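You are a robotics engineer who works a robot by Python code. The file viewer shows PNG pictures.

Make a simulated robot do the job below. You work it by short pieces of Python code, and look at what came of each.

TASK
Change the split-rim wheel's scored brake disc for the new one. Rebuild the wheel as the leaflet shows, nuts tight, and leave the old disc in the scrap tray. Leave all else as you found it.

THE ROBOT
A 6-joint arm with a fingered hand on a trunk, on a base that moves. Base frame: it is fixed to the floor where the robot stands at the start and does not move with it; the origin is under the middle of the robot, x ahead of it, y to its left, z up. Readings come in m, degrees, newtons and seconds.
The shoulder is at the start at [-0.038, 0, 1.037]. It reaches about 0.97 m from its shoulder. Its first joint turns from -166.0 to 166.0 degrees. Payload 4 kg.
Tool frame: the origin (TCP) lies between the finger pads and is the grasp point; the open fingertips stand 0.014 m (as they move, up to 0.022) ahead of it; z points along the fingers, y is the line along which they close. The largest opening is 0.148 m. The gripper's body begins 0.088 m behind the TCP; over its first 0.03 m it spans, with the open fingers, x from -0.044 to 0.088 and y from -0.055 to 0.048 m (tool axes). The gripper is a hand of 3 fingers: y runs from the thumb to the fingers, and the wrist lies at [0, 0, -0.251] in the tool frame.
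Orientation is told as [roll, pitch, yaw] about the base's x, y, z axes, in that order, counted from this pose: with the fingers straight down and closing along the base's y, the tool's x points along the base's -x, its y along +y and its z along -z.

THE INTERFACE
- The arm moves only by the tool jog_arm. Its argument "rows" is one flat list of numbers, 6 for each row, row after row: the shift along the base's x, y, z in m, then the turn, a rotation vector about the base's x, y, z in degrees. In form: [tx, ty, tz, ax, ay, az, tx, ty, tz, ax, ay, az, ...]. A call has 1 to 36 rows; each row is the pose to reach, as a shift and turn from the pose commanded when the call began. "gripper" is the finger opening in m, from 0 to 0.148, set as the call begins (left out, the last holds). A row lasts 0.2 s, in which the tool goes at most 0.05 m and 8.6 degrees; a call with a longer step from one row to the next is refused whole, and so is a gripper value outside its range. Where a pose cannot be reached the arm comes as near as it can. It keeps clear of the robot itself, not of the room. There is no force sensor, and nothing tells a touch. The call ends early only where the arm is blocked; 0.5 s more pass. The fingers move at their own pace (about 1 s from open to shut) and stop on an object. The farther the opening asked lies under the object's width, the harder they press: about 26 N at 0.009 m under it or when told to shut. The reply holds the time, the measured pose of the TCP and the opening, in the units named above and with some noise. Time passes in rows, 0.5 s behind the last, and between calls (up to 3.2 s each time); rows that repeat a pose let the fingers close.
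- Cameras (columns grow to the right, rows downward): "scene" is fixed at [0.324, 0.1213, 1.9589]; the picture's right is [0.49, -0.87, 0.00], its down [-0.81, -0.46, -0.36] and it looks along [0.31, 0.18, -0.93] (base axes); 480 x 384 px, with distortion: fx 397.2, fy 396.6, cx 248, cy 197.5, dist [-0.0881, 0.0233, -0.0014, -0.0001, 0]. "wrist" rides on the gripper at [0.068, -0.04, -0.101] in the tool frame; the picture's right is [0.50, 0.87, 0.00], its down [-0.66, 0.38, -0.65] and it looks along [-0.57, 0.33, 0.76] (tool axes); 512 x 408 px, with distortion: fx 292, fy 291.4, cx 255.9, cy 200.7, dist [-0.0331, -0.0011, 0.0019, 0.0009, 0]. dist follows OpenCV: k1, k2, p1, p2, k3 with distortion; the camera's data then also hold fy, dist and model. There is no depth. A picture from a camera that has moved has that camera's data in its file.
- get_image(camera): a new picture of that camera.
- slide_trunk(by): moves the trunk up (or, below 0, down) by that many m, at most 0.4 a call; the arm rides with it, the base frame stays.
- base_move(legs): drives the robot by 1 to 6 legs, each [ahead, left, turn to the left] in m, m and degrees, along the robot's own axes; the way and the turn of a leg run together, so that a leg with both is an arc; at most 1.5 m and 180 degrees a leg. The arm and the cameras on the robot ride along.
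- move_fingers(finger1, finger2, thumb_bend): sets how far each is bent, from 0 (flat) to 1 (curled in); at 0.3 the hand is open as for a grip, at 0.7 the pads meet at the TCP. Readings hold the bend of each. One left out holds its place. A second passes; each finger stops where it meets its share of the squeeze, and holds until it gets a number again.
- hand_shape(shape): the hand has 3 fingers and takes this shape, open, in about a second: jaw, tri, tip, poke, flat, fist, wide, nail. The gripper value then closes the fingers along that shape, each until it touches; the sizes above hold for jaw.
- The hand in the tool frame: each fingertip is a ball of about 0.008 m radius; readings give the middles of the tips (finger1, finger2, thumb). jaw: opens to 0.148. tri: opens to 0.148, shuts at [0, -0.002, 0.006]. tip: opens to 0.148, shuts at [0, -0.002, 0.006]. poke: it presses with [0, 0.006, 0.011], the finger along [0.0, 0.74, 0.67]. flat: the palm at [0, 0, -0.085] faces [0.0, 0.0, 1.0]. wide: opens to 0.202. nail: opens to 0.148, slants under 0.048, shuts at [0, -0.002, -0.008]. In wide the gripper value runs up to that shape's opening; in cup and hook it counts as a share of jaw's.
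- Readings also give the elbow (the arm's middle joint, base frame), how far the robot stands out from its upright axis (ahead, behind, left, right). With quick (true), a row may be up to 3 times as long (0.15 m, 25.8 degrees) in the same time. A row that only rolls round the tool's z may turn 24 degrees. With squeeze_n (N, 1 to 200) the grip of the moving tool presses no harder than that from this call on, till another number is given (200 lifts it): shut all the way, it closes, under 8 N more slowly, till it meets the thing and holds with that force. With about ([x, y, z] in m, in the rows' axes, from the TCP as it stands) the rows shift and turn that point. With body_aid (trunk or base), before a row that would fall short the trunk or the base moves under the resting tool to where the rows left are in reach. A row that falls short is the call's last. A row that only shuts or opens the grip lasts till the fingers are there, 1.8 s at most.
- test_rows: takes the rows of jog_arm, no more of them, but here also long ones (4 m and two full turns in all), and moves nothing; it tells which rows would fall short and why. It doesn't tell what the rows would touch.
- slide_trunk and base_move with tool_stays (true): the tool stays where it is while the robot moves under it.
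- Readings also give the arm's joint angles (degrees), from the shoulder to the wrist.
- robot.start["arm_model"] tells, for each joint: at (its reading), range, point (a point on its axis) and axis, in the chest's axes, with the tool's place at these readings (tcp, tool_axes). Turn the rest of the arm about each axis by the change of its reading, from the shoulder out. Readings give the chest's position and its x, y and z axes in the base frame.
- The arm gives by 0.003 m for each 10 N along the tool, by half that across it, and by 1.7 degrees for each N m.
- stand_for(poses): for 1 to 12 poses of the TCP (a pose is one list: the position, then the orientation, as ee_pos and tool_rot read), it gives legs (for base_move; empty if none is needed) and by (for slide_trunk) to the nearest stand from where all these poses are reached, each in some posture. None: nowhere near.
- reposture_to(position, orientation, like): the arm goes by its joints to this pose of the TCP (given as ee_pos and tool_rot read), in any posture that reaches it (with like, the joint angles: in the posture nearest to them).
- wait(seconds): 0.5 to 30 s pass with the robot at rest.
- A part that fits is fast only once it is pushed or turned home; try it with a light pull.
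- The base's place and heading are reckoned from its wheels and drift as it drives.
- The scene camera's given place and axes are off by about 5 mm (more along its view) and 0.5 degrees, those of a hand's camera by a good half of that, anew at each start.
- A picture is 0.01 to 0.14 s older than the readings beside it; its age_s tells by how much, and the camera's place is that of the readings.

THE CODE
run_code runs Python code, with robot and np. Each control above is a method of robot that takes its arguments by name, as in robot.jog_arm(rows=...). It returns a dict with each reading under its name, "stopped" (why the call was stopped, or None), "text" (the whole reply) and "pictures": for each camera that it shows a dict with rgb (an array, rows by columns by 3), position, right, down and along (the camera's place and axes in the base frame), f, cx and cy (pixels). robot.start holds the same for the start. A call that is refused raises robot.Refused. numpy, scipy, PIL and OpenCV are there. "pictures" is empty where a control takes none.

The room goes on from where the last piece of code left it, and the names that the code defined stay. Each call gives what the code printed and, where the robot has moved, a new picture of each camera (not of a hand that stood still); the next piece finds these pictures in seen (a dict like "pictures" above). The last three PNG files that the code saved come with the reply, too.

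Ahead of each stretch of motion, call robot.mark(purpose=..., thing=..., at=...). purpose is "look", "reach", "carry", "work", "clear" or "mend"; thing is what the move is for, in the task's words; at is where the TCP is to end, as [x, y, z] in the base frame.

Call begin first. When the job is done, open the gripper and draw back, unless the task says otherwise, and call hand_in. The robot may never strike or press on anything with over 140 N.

Request:
begin()

```text
The code runs in /workdir/runs/start0.
time_s: 0.0
ee_pos: [0.3842, -0.0909, 1.071]
tool_rot: [0.0, 0.0, 0.0]
gripper_width: 0.148
shape: jaw
bend: [0.3, 0.3, 0.3]
fingertips: [[0.0712, 0.0413, 0.0056], [-0.0713, 0.0407, 0.0064], [0.0003, -0.0822, 0.0068]]
joint angles: [14.0, -1.6, 0.0, 101.1, 2.7, 70.3, -104.7]
elbow: [0.0557, -0.0074, 1.4003]
trunk travel left (down, up): [-0.188, 0.129]
robot x, y, heading: [-0.0014, 0.0008, 0.5]
stands out: [0.467, 0.311, 0.391, 0.26]
chest position: [-0.0681, -0.0011, 1.042]
chest axes: [[0.9831, 0.0, -0.1832], [0.0, 1.0, 0.0], [0.1832, 0.0, 0.9831]]
at 0 s; pictures: scene, wrist
```

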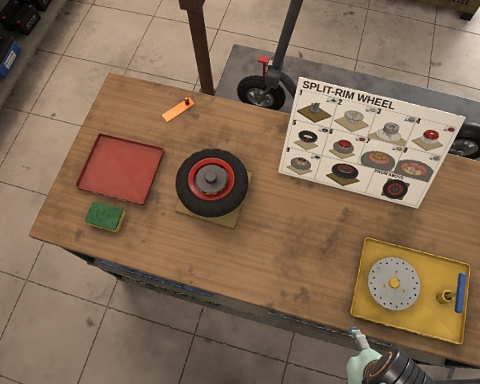

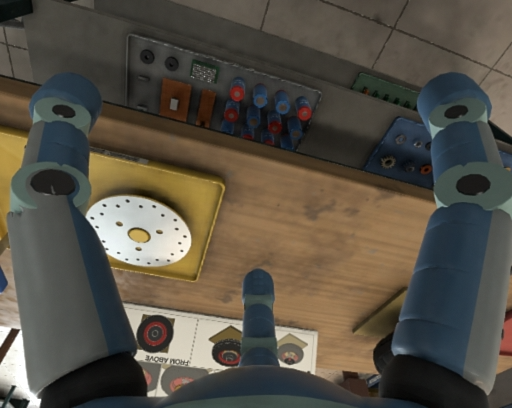

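```python
from PIL import Image
import cv2, json
s=robot.start
print({k:(v if k not in('pictures',) else None) for k,v in s.items()})
for c,p in s['pictures'].items():
    print(c,{k:v for k,v in p.items() if k!='rgb'})
im=s['pictures']['scene']['rgb']
def crop(im,x0,y0,x1,y1,k,name):
    Image.fromarray(im[y0:y1,x0:x1]).resize(((x1-x0)*k,(y1-y0)*k),Image.LANCZOS).save(name)
crop(im,270,65,475,220,6,'a.png')
crop(im,60,80,270,245,6,'b.png')
crop(im,335,225,480,355,7,'c.png')
```

```text
{'stopped': None, 'text': 'time_s: 0.0\nee_pos: [0.3842, -0.0909, 1.071]\ntool_rot: [0.0, 0.0, 0.0]\ngripper_width: 0.148\nshape: jaw\nbend: [0.3, 0.3, 0.3]\nfingertips: [[0.0712, 0.0413, 0.0056], [-0.0713, 0.0407, 0.0064], [0.0003, -0.0822, 0.0068]]\njoint angles: [14.0, -1.6, 0.0, 101.1, 2.7, 70.3, -104.7]\nelbow: [0.0557, -0.0074, 1.4003]\ntrunk travel left (down, up): [-0.188, 0.129]\nrobot x, y, heading: [-0.0014, 0.0008, 0.5]\nstands out: [0.467, 0.311, 0.391, 0.26]\nchest position: [-0.0681, -0.0011, 1.042]\nchest axes: [[0.9831, 0.0, -0.1832], [0.0, 1.0, 0.0], [0.1832, 0.0, 0.9831]]', 'time_s': 0.0, 'ee_pos': [0.3842, -0.0909, 1.071], 'tool_rot': [0.0, 0.0, 0.0], 'gripper_width': 0.148, 'shape': 'jaw', 'bend': [0.3, 0.3, 0.3], 'fingertips': [[0.0712, 0.0413, 0.0056], [-0.0713, 0.0407, 0.0064], [0.0003, -0.0822, 0.0068]], 'joint angles': [14.0, -1.6, 0.0, 101.1, 2.7, 70.3, -104.7], 'elbow': [0.0557, -0.0074, 1.4003], 'trunk travel left (down, up)': [-0.188, 0.129], 'robot x, y, heading': [-0.0014, 0.0008, 0.5], 'stands out': [0.467, 0.311, 0.391, 0.26], 'chest position': [-0.0681, -0.0011, 1.042], 'chest axes': [[0.9831, 0.0, -0.1832], [0.0, 1.0, 0.0], [0.1832, 0.0, 0.9831]], 'pictures': None, 'arm_model': {'at': [14.03, -1.62, 0.0, 101.07, 2.7, 70.32, -104.71], 'range': [[-164.0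, 164.0], [-84.0, 118.0], [0.0, 0.0], [2.0, 147.0], [-164.0, 164.0], [-115.0, 115.0], [-172.0, 172.0]], 'point': [[0.03, 0.0, -0.1675], [0.03, 0.0, 0.0], [0.0269, 0.0008, 0.1123], [0.0566, -0.0067, 0.3753], [0.1685, -0.0346, 0.3947], [0.3934, -0.0908, 0.3561], [0.4063, -0.0908, 0.2872]], 'axis': [[0.0, 0.0, -1.0], [0.2424, 0.9702, 0.0], [0.0, 0.0, 0.0], [0.2424, 0.9702, 0.0], [0.957, -0.2391, -0.1643], [0.2497, 0.9672, 0.0465], [0.1832, 0.0, -0.9831]], 'slides': [False, False, False, False, False, False, False], 'tcp': [0.4393, -0.0908, 0.1096], 'tool_axes': [[-0.9831, 0.0, -0.1832], [0.0, 1.0, 0.0], [0.1832, 0.0, -0.9831]]}}
scene {'position': array([0.324 , 0.1213, 1.9589]), 'right': array([ 0.4883, -0.8727,  0.    ]), 'down': array([-0.8142, -0.4555, -0.3599]), 'along': array([ 0.3141,  0.1757, -0.933 ]), 'f': 397.2, 'cx': 248.0, 'cy': 197.5, 'fy': 396.6, 'dist': array([-0.0881,  0.0233, -0.0014, -0.0001,  0.    ]), 'model': 'radial', 'age_s': 0.141}
wrist {'position': array([ 0.3145, -0.131 ,  1.1706]), 'right': array([-4.999e-01,  8.661e-01,  7.000e-04]), 'down': array([0.6563, 0.3782, 0.6529]), 'along': array([ 0.5652,  0.3269, -0.7574]), 'f': 292.0, 'cx': 255.9, 'cy': 200.7, 'fy': 291.4, 'dist': array([-0.0331, -0.0011,  0.0019,  0.0009,  0.    ]), 'model': 'radial', 'age_s': 0.111}
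at 0 s; pictures: a.png, b.png, c.png
```

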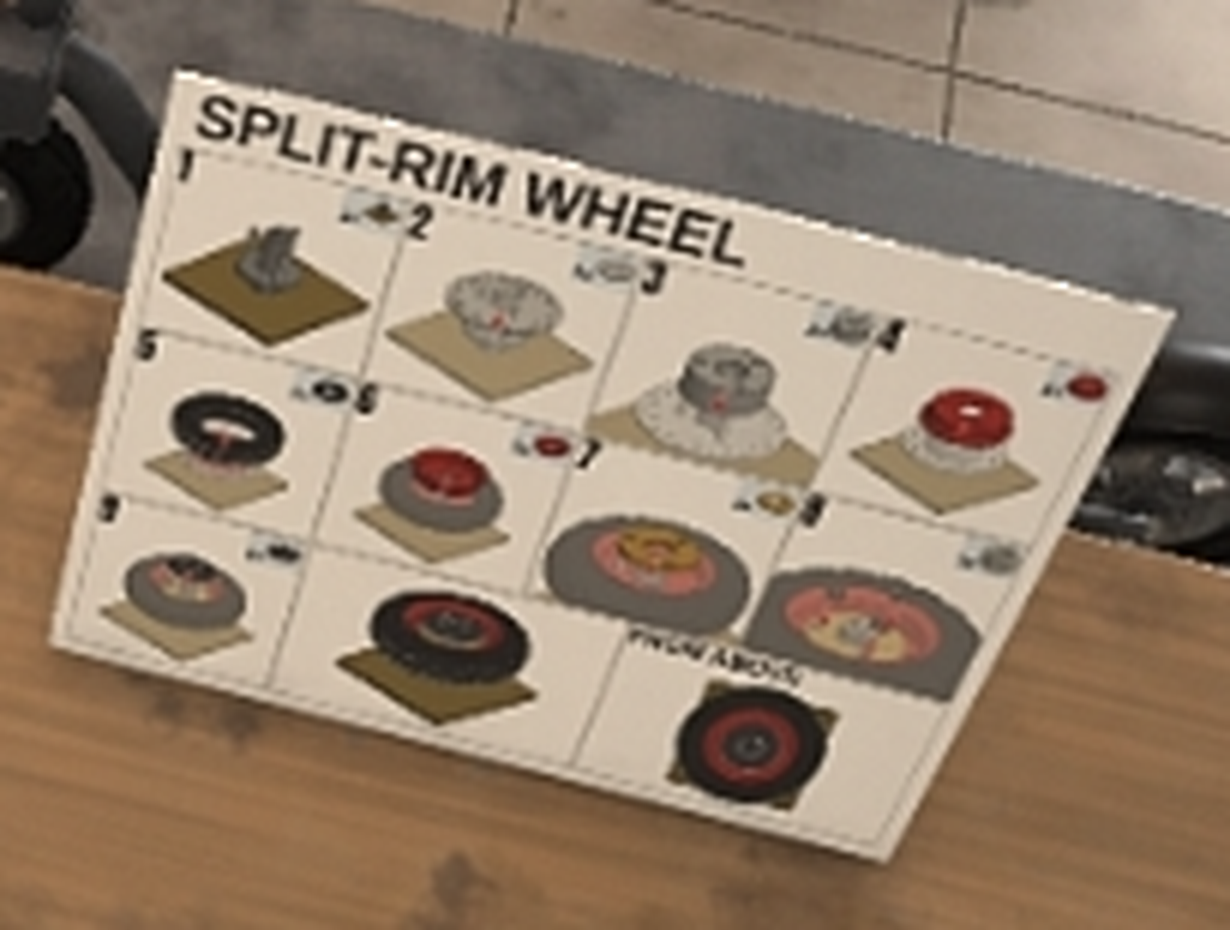

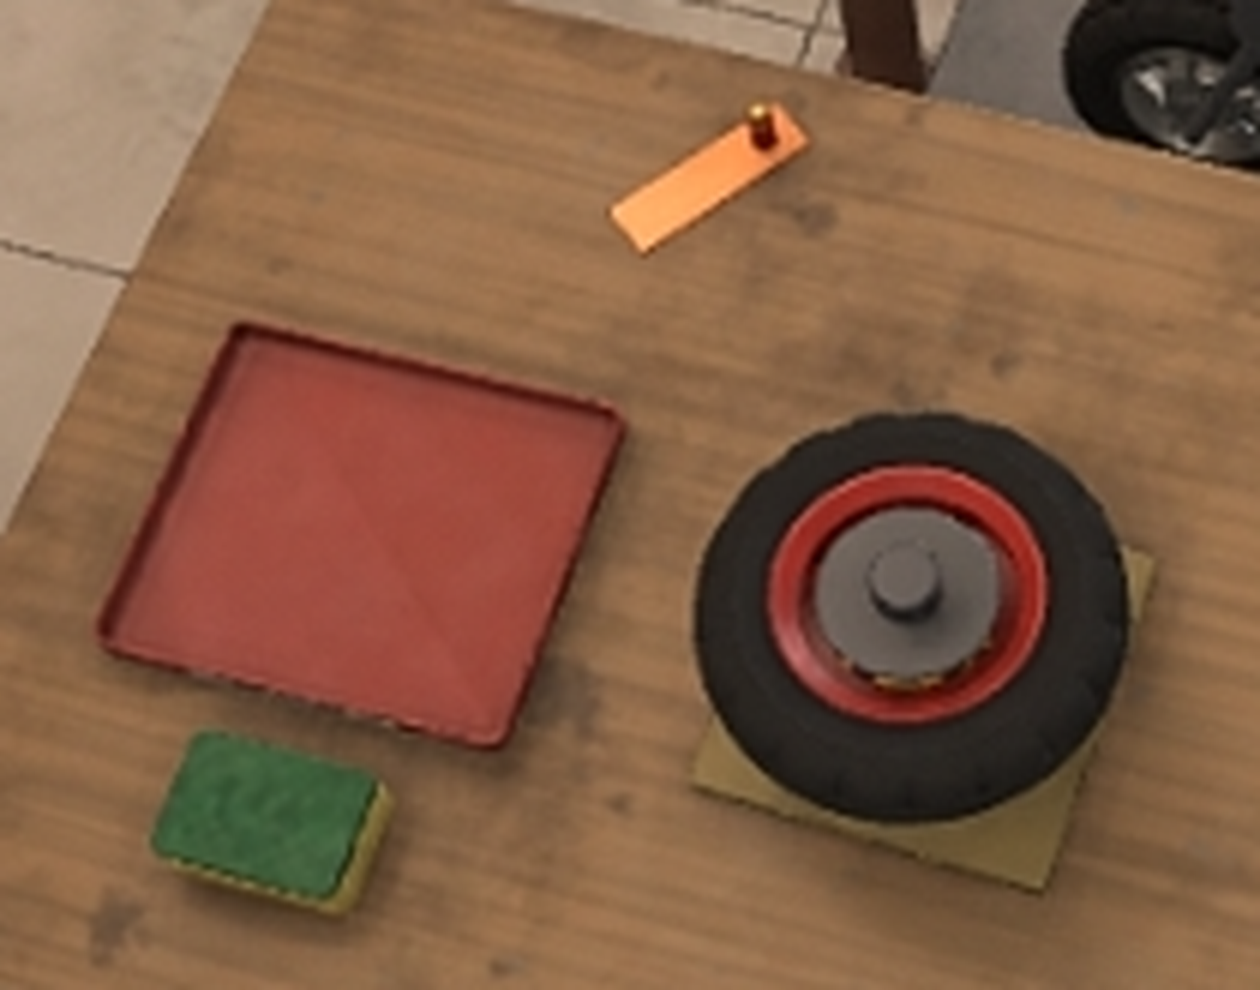

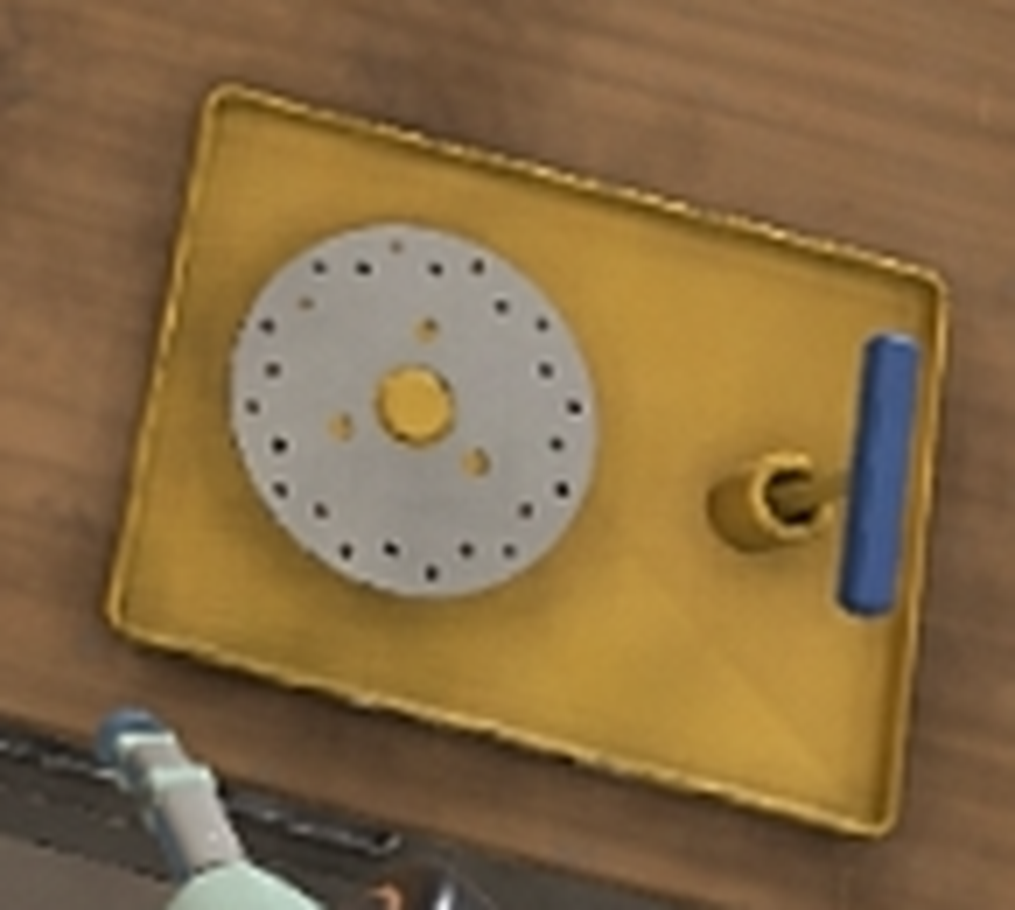

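```python
def K(p): return np.array([[p['f'],0,p['cx']],[0,p.get('fy',p['f']),p['cy']],[0,0,1.]])
def Rm(p):
    M=np.array([p['right'],p['down'],p['along']],float).T
    u,_,vt=np.linalg.svd(M); return u@vt
def ray(p,uv):
    uv=np.array(uv,float).reshape(-1,1,2)
    n=cv2.undistortPointsIter(uv,K(p),np.array(p['dist'],float),None,None,(3,50,1e-9)).reshape(-1,2)
    d=np.c_[n,np.ones(len(n))]@Rm(p).T
    return d/np.linalg.norm(d,axis=1,keepdims=True)
def onz(p,uv,z):
    d=ray(p,uv); o=np.array(p['position'])
    return o+d*((z-o[2])/d[:,2])[:,None]
def proj(p,X):
    X=np.array(X,float).reshape(-1,3)
    c=(X-np.array(p['position']))@Rm(p)
    return cv2.projectPoints(c,np.zeros(3),np.zeros(3),K(p),np.array(p['dist'],float))[0].reshape(-1,2)
def tri(obs):
    A=np.zeros((3,3));b=np.zeros(3);L=[]
    for p,uv in obs:
        d=ray(p,uv)[0];o=np.array(p['position']);M=np.eye(3)-np.outer(d,d);A+=M;b+=M@o;L.append((M,o))
    X=np.linalg.solve(A,b)
    return X,[round(float(np.linalg.norm(M@(X-o))),4) for M,o in L]
def avg(cam,n=8):
    ps=[robot.get_image(camera=cam)['pictures'][cam] for _ in range(n)]
    p=dict(ps[-1]); p['rgb']=np.mean([q['rgb'].astype(float) for q in ps],0).round().astype(np.uint8)
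    p['position']=np.mean([q['position'] for q in ps],0)
    for k in('right','down','along'): p[k]=np.mean([q[k] for q in ps],0)
    return p
from PIL import ImageDraw
def show(p,box=None,k=3,name='a.png',pts=None,grid=20,gam=1.0):
    im=p['rgb'] if isinstance(p,dict) else p
    if gam!=1: im=(255*(im/255.)**gam).astype(np.uint8)
    if box is None: box=(0,0,im.shape[1],im.shape[0])
    x0,y0,x1,y1=[int(v) for v in box]
    I=Image.fromarray(im).crop((x0,y0,x1,y1)).resize(((x1-x0)*k,(y1-y0)*k),Image.BICUBIC)
    d=ImageDraw.Draw(I)
    if grid:
        for x in range((x0//grid+1)*grid,x1,grid):
            X=(x-x0+.5)*k; d.line([(X,0),(X,8)],fill=(0,255,255)); d.text((X+2,8),str(x),fill=(0,255,255))
        for y in range((y0//grid+1)*grid,y1,grid):
            Y=(y-y0+.5)*k; d.line([(0,Y),(8,Y)],fill=(0,255,255)); d.text((10,Y-5),str(y),fill=(0,255,255))
    if pts is not None:
        for u,v in pts:
            X=(u-x0+.5)*k;Y=(v-y0+.5)*k; d.ellipse([X-1.5,Y-1.5,X+1.5,Y+1.5],fill=(0,255,0))
    I.save(name)
S0=avg('scene',10); W0=avg('wrist',6)
print(robot.get_image(camera='scene')['text'])
show(S0,(270,65,475,220),6,'a.png')
show(W0,(60,130,260,300),6,'b.png')
show(W0,(110,290,400,408),4,'c.png')
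```

```text
taken
at 0 s; pictures: a.png, b.png, c.png
```

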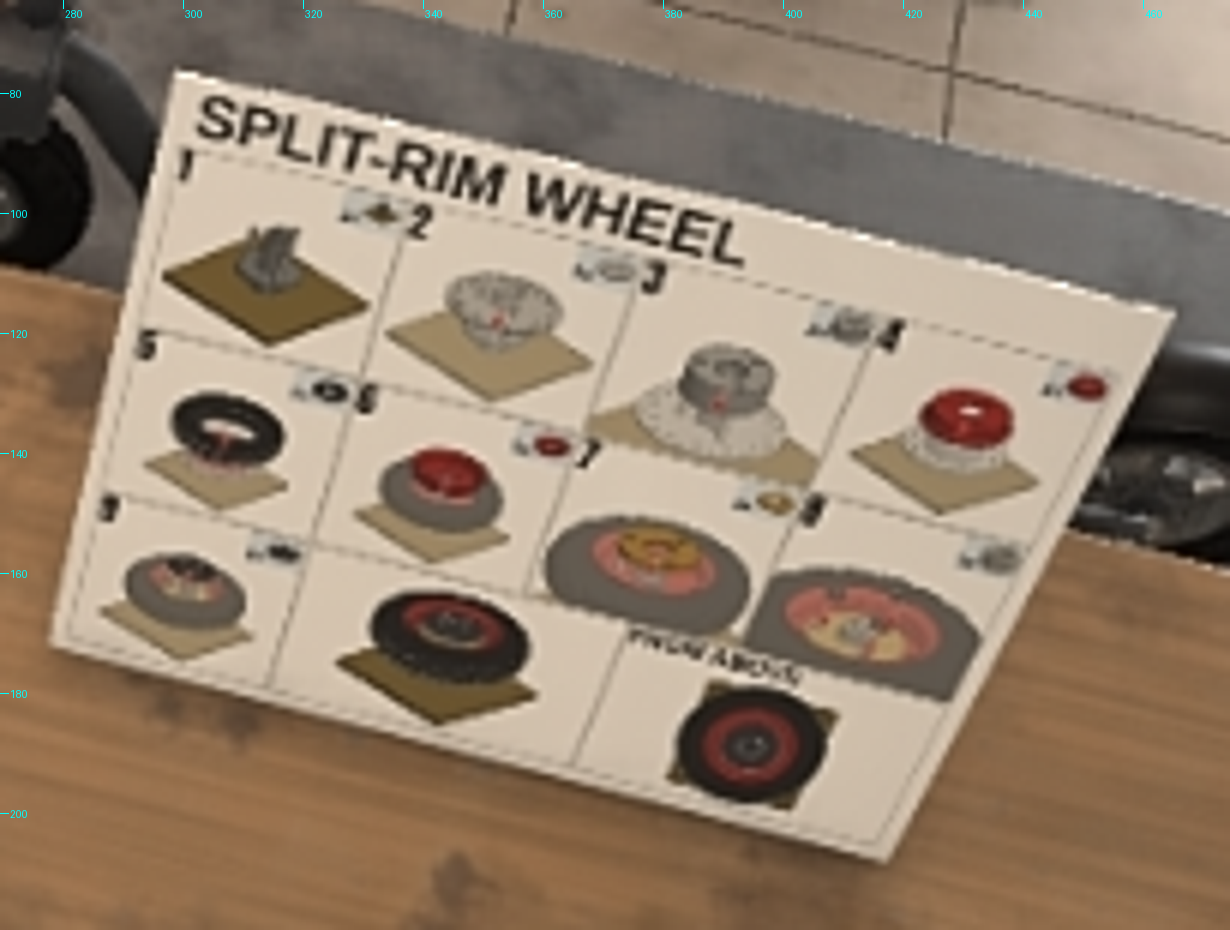

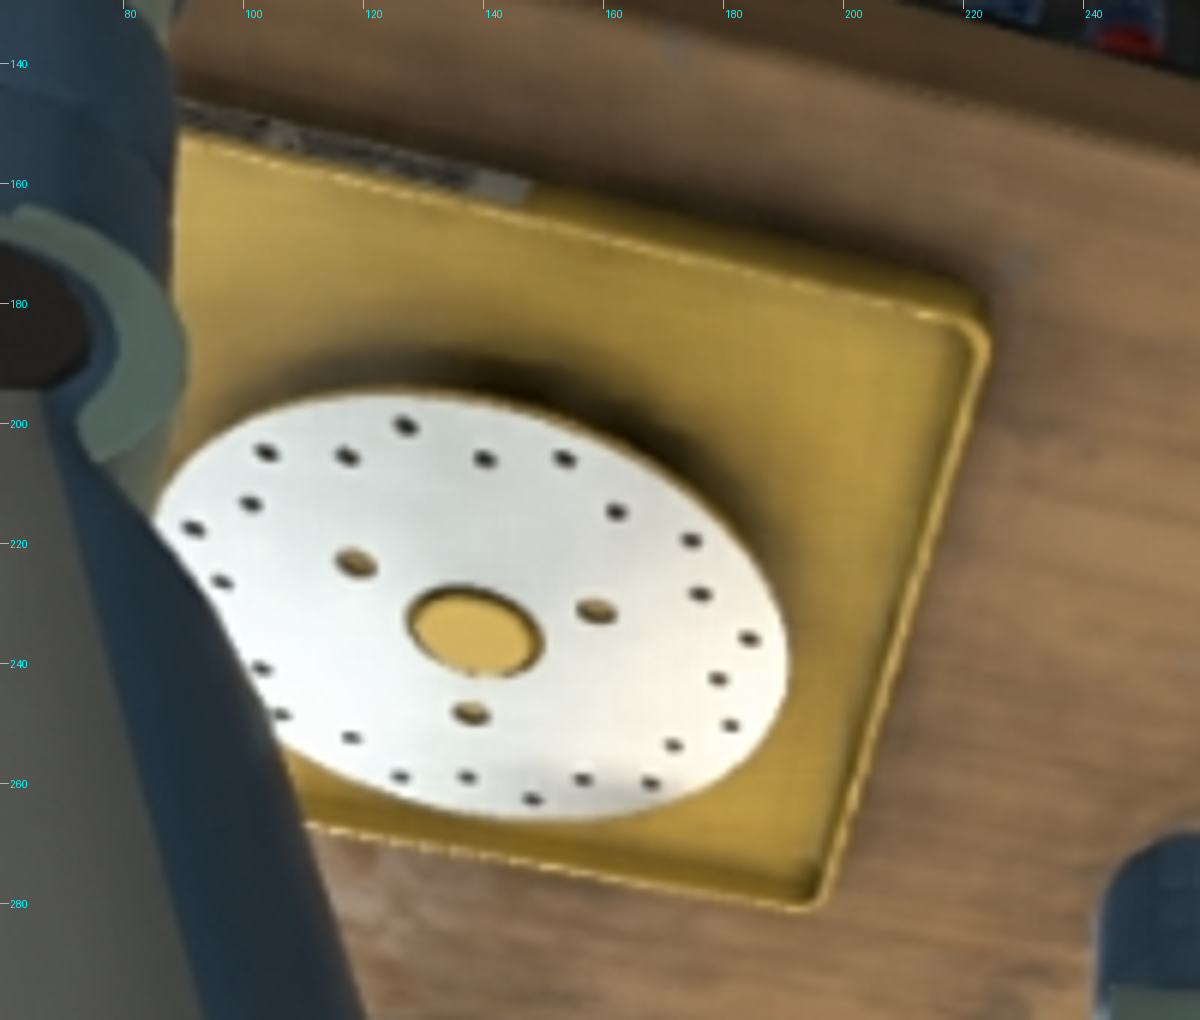

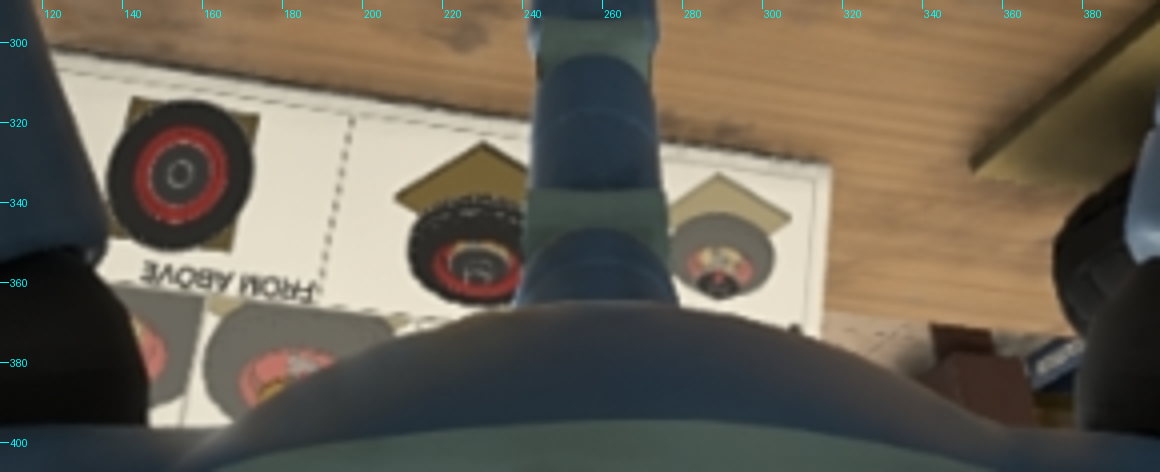

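```python
print('disc',tri([(S0,(393.7,282.4)),(W0,(138.5,234.8))]))
print('leaf BL',tri([(S0,(277.8,171.7)),(W0,(317,331.3))]))
print('tray far-left',tri([(S0,(335+218/7-.5,225+90/7-.5)),(W0,(60+818/6-.5,130+905/6-.5))]))
print('tray near-left',tri([(S0,(335+112/7-.5,225+622/7-.5)),(W0,(60+980/6-.5,130+328/6-.5))]))
print('from above wheel',tri([(S0,(270+750/6-.5,65+745/6-.5)),(W0,(110+179/4-.5,290+174/4-.5))]))
def ortho(p,z,xr,yr,res=0.001,name='a.png'):
    xs=np.arange(xr[1],xr[0],-res); ys=np.arange(yr[1],yr[0],-res)
    X,Y=np.meshgrid(xs,ys,indexing='ij')
    uv=proj(p,np.c_[X.ravel(),Y.ravel(),np.full(X.size,z)]).astype(np.float32)
    im=cv2.remap(p['rgb'],uv[:,0].reshape(X.shape),uv[:,1].reshape(X.shape),cv2.INTER_CUBIC)
    I=Image.fromarray(im);d=ImageDraw.Draw(I)
    st=0.1 if res>=0.0008 else (0.02 if res>0.00015 else 0.01)
    for x in np.arange(np.ceil(xr[0]/st)*st,xr[1],st):
        r=(xr[1]-x)/res; d.line([(0,r),(12,r)],fill=(0,255,255)); d.text((14,r-5),'%.2f'%x,fill=(0,255,255))
    for y in np.arange(np.ceil(yr[0]/st)*st,yr[1],st):
        c=(yr[1]-y)/res; d.line([(c,0),(c,12)],fill=(0,255,255)); d.text((c+2,12),'%.2f'%y,fill=(0,255,255))
    if name: I.save(name)
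    return im
```

```text
disc (array([ 0.65415283, -0.13055925,  0.90126053]), [0.0086, 0.0086])
leaf BL (array([0.79627049, 0.29194758, 0.88051511]), [0.0078, 0.0078])
tray far-left (array([ 0.73509529, -0.01535198,  0.88917613]), [0.0093, 0.0093])
tray near-left (array([ 0.52390802, -0.06454052,  0.89464382]), [0.008, 0.008])
from above wheel (array([ 0.90030581, -0.02882764,  0.91615572]), [0.008, 0.008])
at 0 s; pictures: none, as the robot has not moved
```

```python
ortho(S0,0.875,(0.3,1.25),(-0.45,1.05),0.001,'a.png')
print(onz(S0,[(209.8,176.3)],0.97), onz(S0,[(212,181)],0.94))
print(onz(S0,[(30,236),(110,72),(480,366),(250,104)],0.875))
print(onz(S0,[(461,293)],1.0),onz(S0,[(446,296)],0.92),onz(S0,[(441,297.5)],0.88))
```

```text
[[0.66019483 0.42875719 0.97      ]] [[0.6610722 0.4252288 0.94     ]]
[[ 0.27617684  0.81711001  0.875     ]
 [ 0.85917665  0.95841456  0.875     ]
 [ 0.57175615 -0.43435859  0.875     ]
 [ 0.97508079  0.47814118  0.875     ]]
[[ 0.68175009 -0.27268816  1.        ]] [[ 0.68486315 -0.27197518  0.92      ]] [[ 0.68829277 -0.27607151  0.88      ]]
at 0 s; pictures: a.png
```

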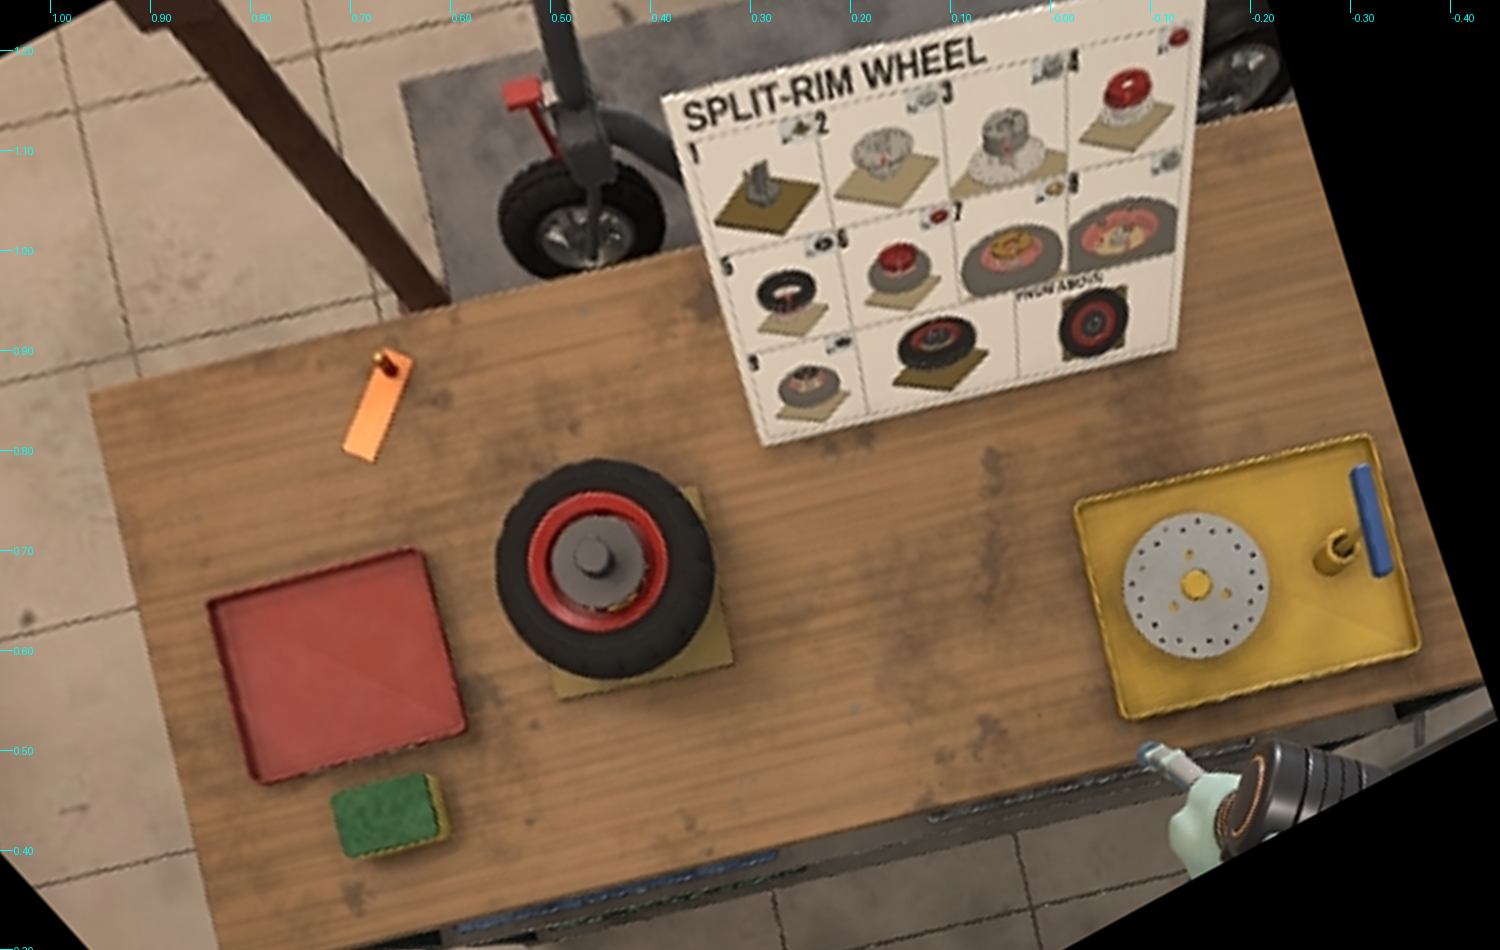

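```python
wh=[0.66,0.425]; wr=[0.685,-0.275]; nd=[0.655,-0.135]; sc=[0.585,0.70]
for name,P in dict(all=[wh+[0.92,0,0,0],wh+[1.15,0,0,0],wr+[1.0,0,0,0],wr+[1.1,0,0,0],nd+[0.9,0,0,0],sc+[0.89,0,0,0]],
                   nosc=[wh+[0.92,0,0,0],wh+[1.15,0,0,0],wr+[1.0,0,0,0],wr+[1.1,0,0,0],nd+[0.9,0,0,0]],
                   wheel=[wh+[0.92,0,0,0],wh+[1.15,0,0,0]]).items():
    r=robot.stand_for(poses=P); print(name,r['text'])
ee=np.array(s['ee_pos'])
for tgt in ([0.6,0,0.92],[0.65,0,0.92],[0.7,0,0.92],[0.6,0,1.15],[0.65,0,1.15],[0.75,0,1.0]):
    print(tgt,robot.test_rows(rows=list(np.array(tgt)-ee)+[0,0,0])['text'])
```

```text
all legs: None
by: None
nosc legs: [[0.15, 0.075, 0.0], [0.0, 0.0, -90.0]]
by: 0.1
wheel legs: [[0.15, 0.15, 0.0]]
by: 0.1
[0.6, 0, 0.92] every row is in reach
fingertips at the last pose, as now bent (base frame): [[0.529, 0.041, 0.913], [0.671, 0.041, 0.913], [0.6, -0.082, 0.913]]
[0.65, 0, 0.92] every row is in reach
fingertips at the last pose, as now bent (base frame): [[0.579, 0.041, 0.913], [0.721, 0.041, 0.913], [0.65, -0.082, 0.913]]
[0.7, 0, 0.92] would fall short: row 1 (row 1: the arm is stretched; short by 0.033 m and 0.0 degrees; the last pose is in reach with the trunk moved by 0.1 m; with body_aid the robot looks for a place from which the rows are in reach)
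fingertips at the last pose, as now bent (base frame): [[0.629, 0.041, 0.913], [0.771, 0.041, 0.913], [0.7, -0.082, 0.913]]
[0.6, 0, 1.15] would fall short: row 1 (row 1: joint 5 at its end (1 is at the shoulder); short by 0.011 m and 0.0 degrees; the last pose is in reach with the trunk moved by 0.1 m; with body_aid the robot looks for a place from which the rows are in reach)
fingertips at the last pose, as now bent (base frame): [[0.529, 0.041, 1.143], [0.671, 0.041, 1.143], [0.6, -0.082, 1.143]]
[0.65, 0, 1.15] would fall short: row 1 (row 1: joint 5 at its end (1 is at the shoulder); short by 0.058 m and 0.0 degrees; the last pose is in reach with the trunk moved by 0.1 m; with body_aid the robot looks for a place from which the rows are in reach)
fingertips at the last pose, as now bent (base frame): [[0.579, 0.041, 1.143], [0.721, 0.041, 1.143], [0.65, -0.082, 1.143]]
[0.75, 0, 1.0] would fall short: row 1 (row 1: the arm is stretched; short by 0.109 m and 0.0 degrees; no clear posture reaches the last pose from here; it does with the base 0.2 m ahead and 0.0 to the left; with body_aid the robot looks for a place from which the rows are in reach)
fingertips at the last pose, as now bent (base frame): [[0.679, 0.041, 0.993], [0.821, 0.041, 0.993], [0.75, -0.082, 0.993]]
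at 0 s; pictures: scene, wrist
```

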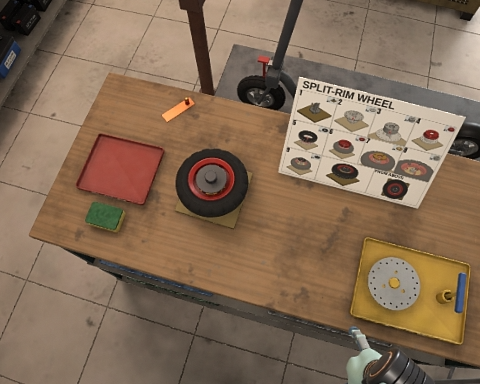

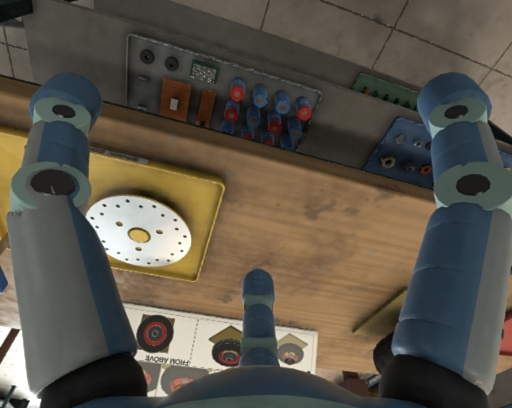

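```python
nv=np.array([0.973,0.230]); tv=np.array([-0.230,0.973])
def nt(n,t): return list(n*nv+t*tv)
for n in (0.7,0.75,0.8,0.85,0.88,0.9,0.95,1.0,1.1):
    r=robot.stand_for(poses=[nt(n,-0.1)+[1.0,0,0,0]]); 
    L=r.get('legs'); print(n,r['text'].replace('\n',' '), None if not L else np.dot(L[0][:2],nv))
for name,P in dict(b=[wh+[0.92,0,0,0],wh+[1.1,0,0,0],nd+[0.9,0,0,0],[0.56,0.68,0.89,0,0,0]],
                   c=[wh+[0.92,0,0,0],wh+[1.1,0,0,0],wr+[1.0,0,0,0],wr+[1.08,0,0,0]]).items():
    r=robot.stand_for(poses=P); print(name,r['text'])
```

```text
0.7 legs: [[0.15, 0.075, 0.0]] by: 0.1 0.16319999999999998
0.75 legs: [[0.15, 0.075, 0.0]] by: 0.1 0.16319999999999998
0.8 legs: [[0.15, 0.075, 0.0]] by: 0.1 0.16319999999999998
0.85 legs: None by: None None
0.88 legs: None by: None None
0.9 legs: None by: None None
0.95 legs: None by: None None
1.0 legs: None by: None None
1.1 legs: None by: None None
b legs: [[0.15, 0.15, 0.0]]
by: 0.1
c legs: [[0.15, 0.075, 0.0]]
by: 0.1
at 0 s; pictures: scene, wrist
```

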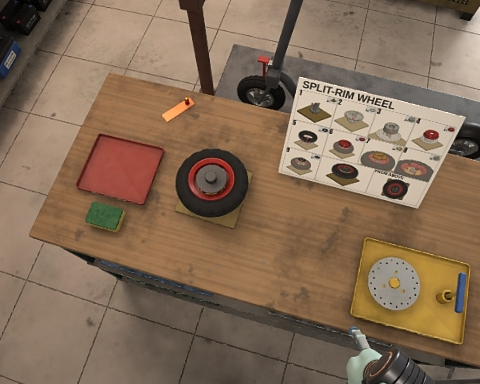

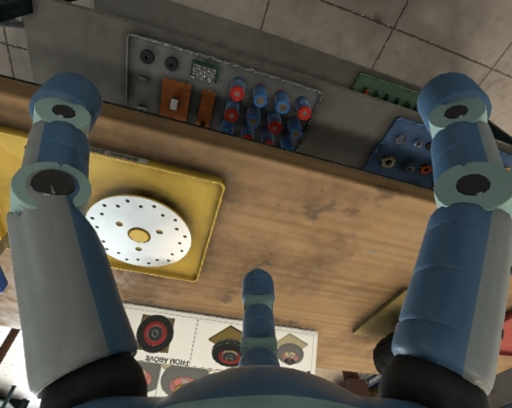

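```python
robot.mark(purpose='reach',thing='wheel cap',at=[0.384,-0.091,1.171])
r=robot.slide_trunk(by=0.1); print(r['text'])
```

```text
time_s: 1.8
ee_pos: [0.3827, -0.0911, 1.1689]
tool_rot: [0.0, -0.1, 0.0]
gripper_width: 0.148
shape: jaw
bend: [0.3, 0.3, 0.3]
fingertips: [[0.0712, 0.0413, 0.0056], [-0.0713, 0.0407, 0.0064], [0.0003, -0.0822, 0.0068]]
joint angles: [13.9, -0.5, 0.0, 104.6, 1.7, 69.2, -104.4]
elbow: [0.0578, -0.0097, 1.5068]
trunk travel left (down, up): [-0.288, 0.029]
robot x, y, heading: [-0.0014, 0.0008, 0.5]
stands out: [0.465, 0.269, 0.391, 0.26]
chest position: [-0.052, 0.0005, 1.1424]
chest axes: [[0.9932, 0.0, -0.1168], [0.0, 1.0, 0.0], [0.1168, 0.0, 0.9932]]
at 2 s; pictures: scene, wrist
```

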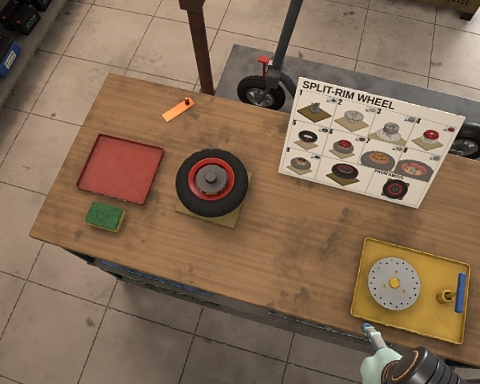

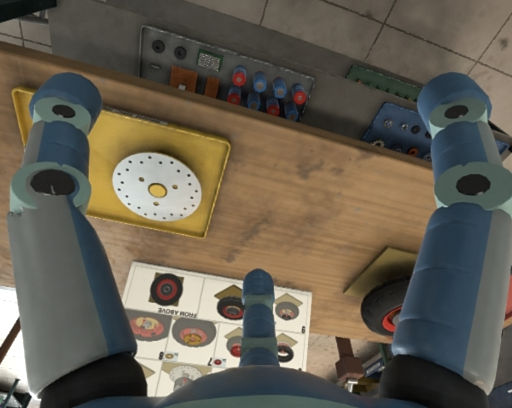

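```python
from scipy.spatial.transform import Rotation as Rot
from scipy.optimize import least_squares
W1=avg('wrist',6)
last=r
ee=np.array(r['ee_pos'])
for z in (0.88,0.95,1.0,1.1,1.15,1.2):
    t=robot.test_rows(rows=list(np.array([0.75,0,z])-ee)+[0,0,0])['text']; print(z,t[:130])
show(W1,None,2,'a.png')
print(tri([(W0,(138.5,234.8)),(W1,(157,190))]))
print(robot.start['pictures']['wrist'].keys())
```

```text
0.88 would fall short: row 1 (row 1: the arm is stretched; short by 0.063 m and 0.0 degrees; no clear posture reaches the last pose fro
0.95 would fall short: row 1 (row 1: the arm is stretched; short by 0.064 m and 0.0 degrees; no clear posture reaches the last pose fro
1.0 would fall short: row 1 (row 1: the arm is stretched; short by 0.07 m and 0.0 degrees; no clear posture reaches the last pose from
1.1 would fall short: row 1 (row 1: the arm is stretched; short by 0.089 m and 0.0 degrees; no clear posture reaches the last pose fro
1.15 would fall short: row 1 (row 1: the arm is stretched; short by 0.103 m and 0.0 degrees; no clear posture reaches the last pose fro
1.2 would fall short: row 1 (row 1: the arm is stretched; short by 0.119 m and 0.0 degrees; no clear posture reaches the last pose fro
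(array([ 0.65577552, -0.1231674 ,  0.89539765]), [0.0006, 0.0006])
dict_keys(['position', 'right', 'down', 'along', 'f', 'cx', 'cy', 'fy', 'dist', 'model', 'age_s', 'rgb'])
at 2 s; pictures: scene, wrist, a.png
```

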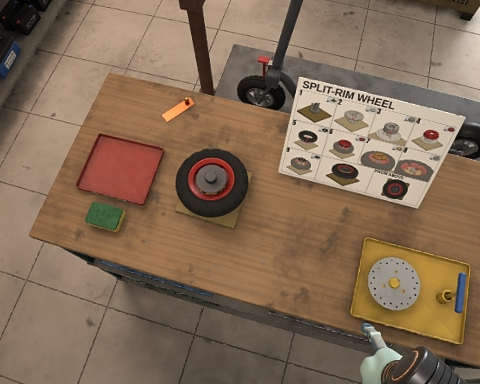

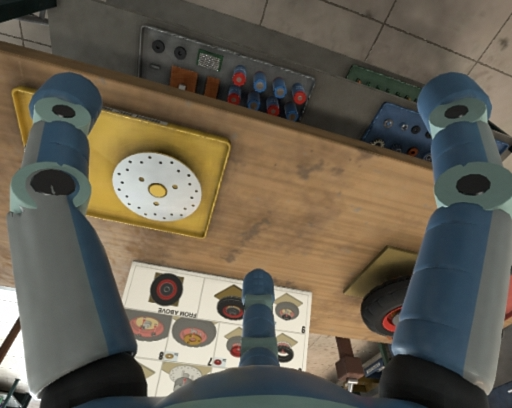

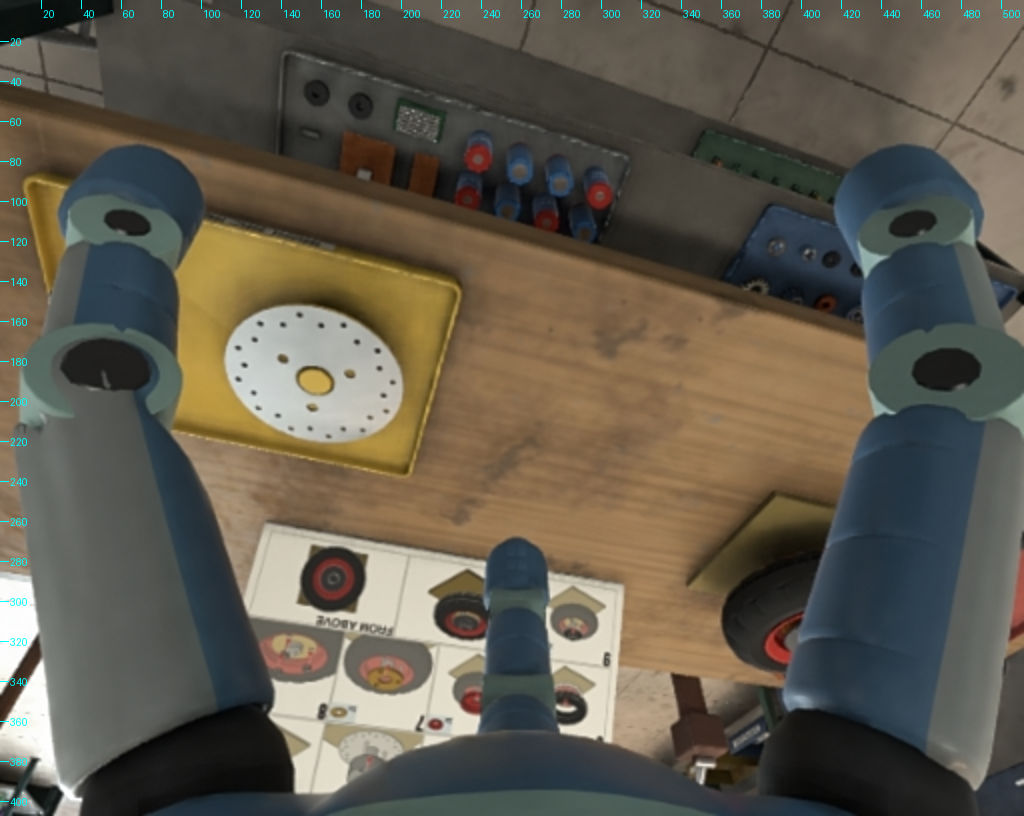

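```python
robot.mark(purpose='reach',thing='wheel cap',at=[0.55,0.13,1.17])
r=robot.base_move(legs=[[0.171,0.112,12.8]]); print(r['text'])
print(r['pictures']['scene']['position'])
```

```text
time_s: 3.8
ee_pos: [0.5497, 0.1272, 1.1704]
tool_rot: [0.0, -0.1, 12.8]
gripper_width: 0.148
shape: jaw
bend: [0.3, 0.3, 0.3]
fingertips: [[0.0712, 0.0413, 0.0056], [-0.0713, 0.0407, 0.0064], [0.0003, -0.0822, 0.0068]]
joint angles: [13.8, -0.5, 0.0, 104.5, 1.7, 69.2, -104.3]
elbow: [0.2115, 0.1352, 1.5072]
trunk travel left (down, up): [-0.287, 0.03]
robot x, y, heading: [0.1555, 0.1322, 12.8]
stands out: [0.468, 0.268, 0.392, 0.26]
chest position: [0.105, 0.1179, 1.1434]
chest axes: [[0.9682, 0.2204, -0.1186], [-0.222, 0.975, -0.0002], [0.1156, 0.0266, 0.9929]]
Traceback (most recent call last):
  File "code9", line 4, in <module>
    print(r['pictures']['scene']['position'])
          ~~~~~~~~~~~~~^^^^^^^^^
KeyError: 'scene'
at 4 s; pictures: scene, wrist
```

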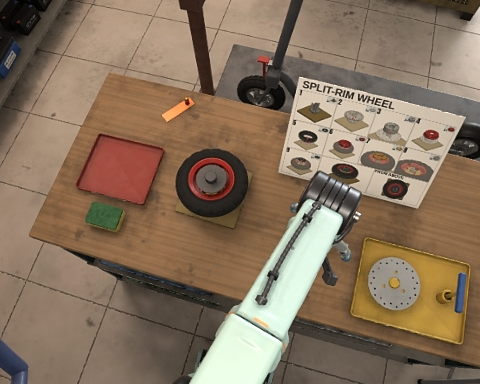

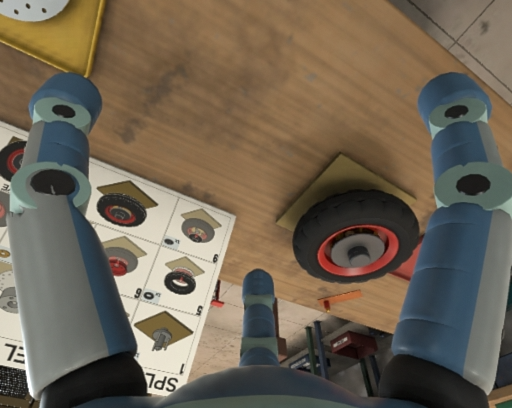

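```python
W2=avg('wrist',8); last=r
print(W2['position'])
show(W2,(265,140,435,320),6,'a.png',gam=0.7)
I=Image.fromarray(W2['rgb'][150:405,70:250]).resize((180*5,255*5),Image.BICUBIC).rotate(180); I.save('b.png')
show(S0,(165,140,265,235),10,'c.png',gam=0.7,grid=10)
```

```text
[0.4916 0.0726 1.2695]
at 4 s; pictures: a.png, b.png, c.png
```

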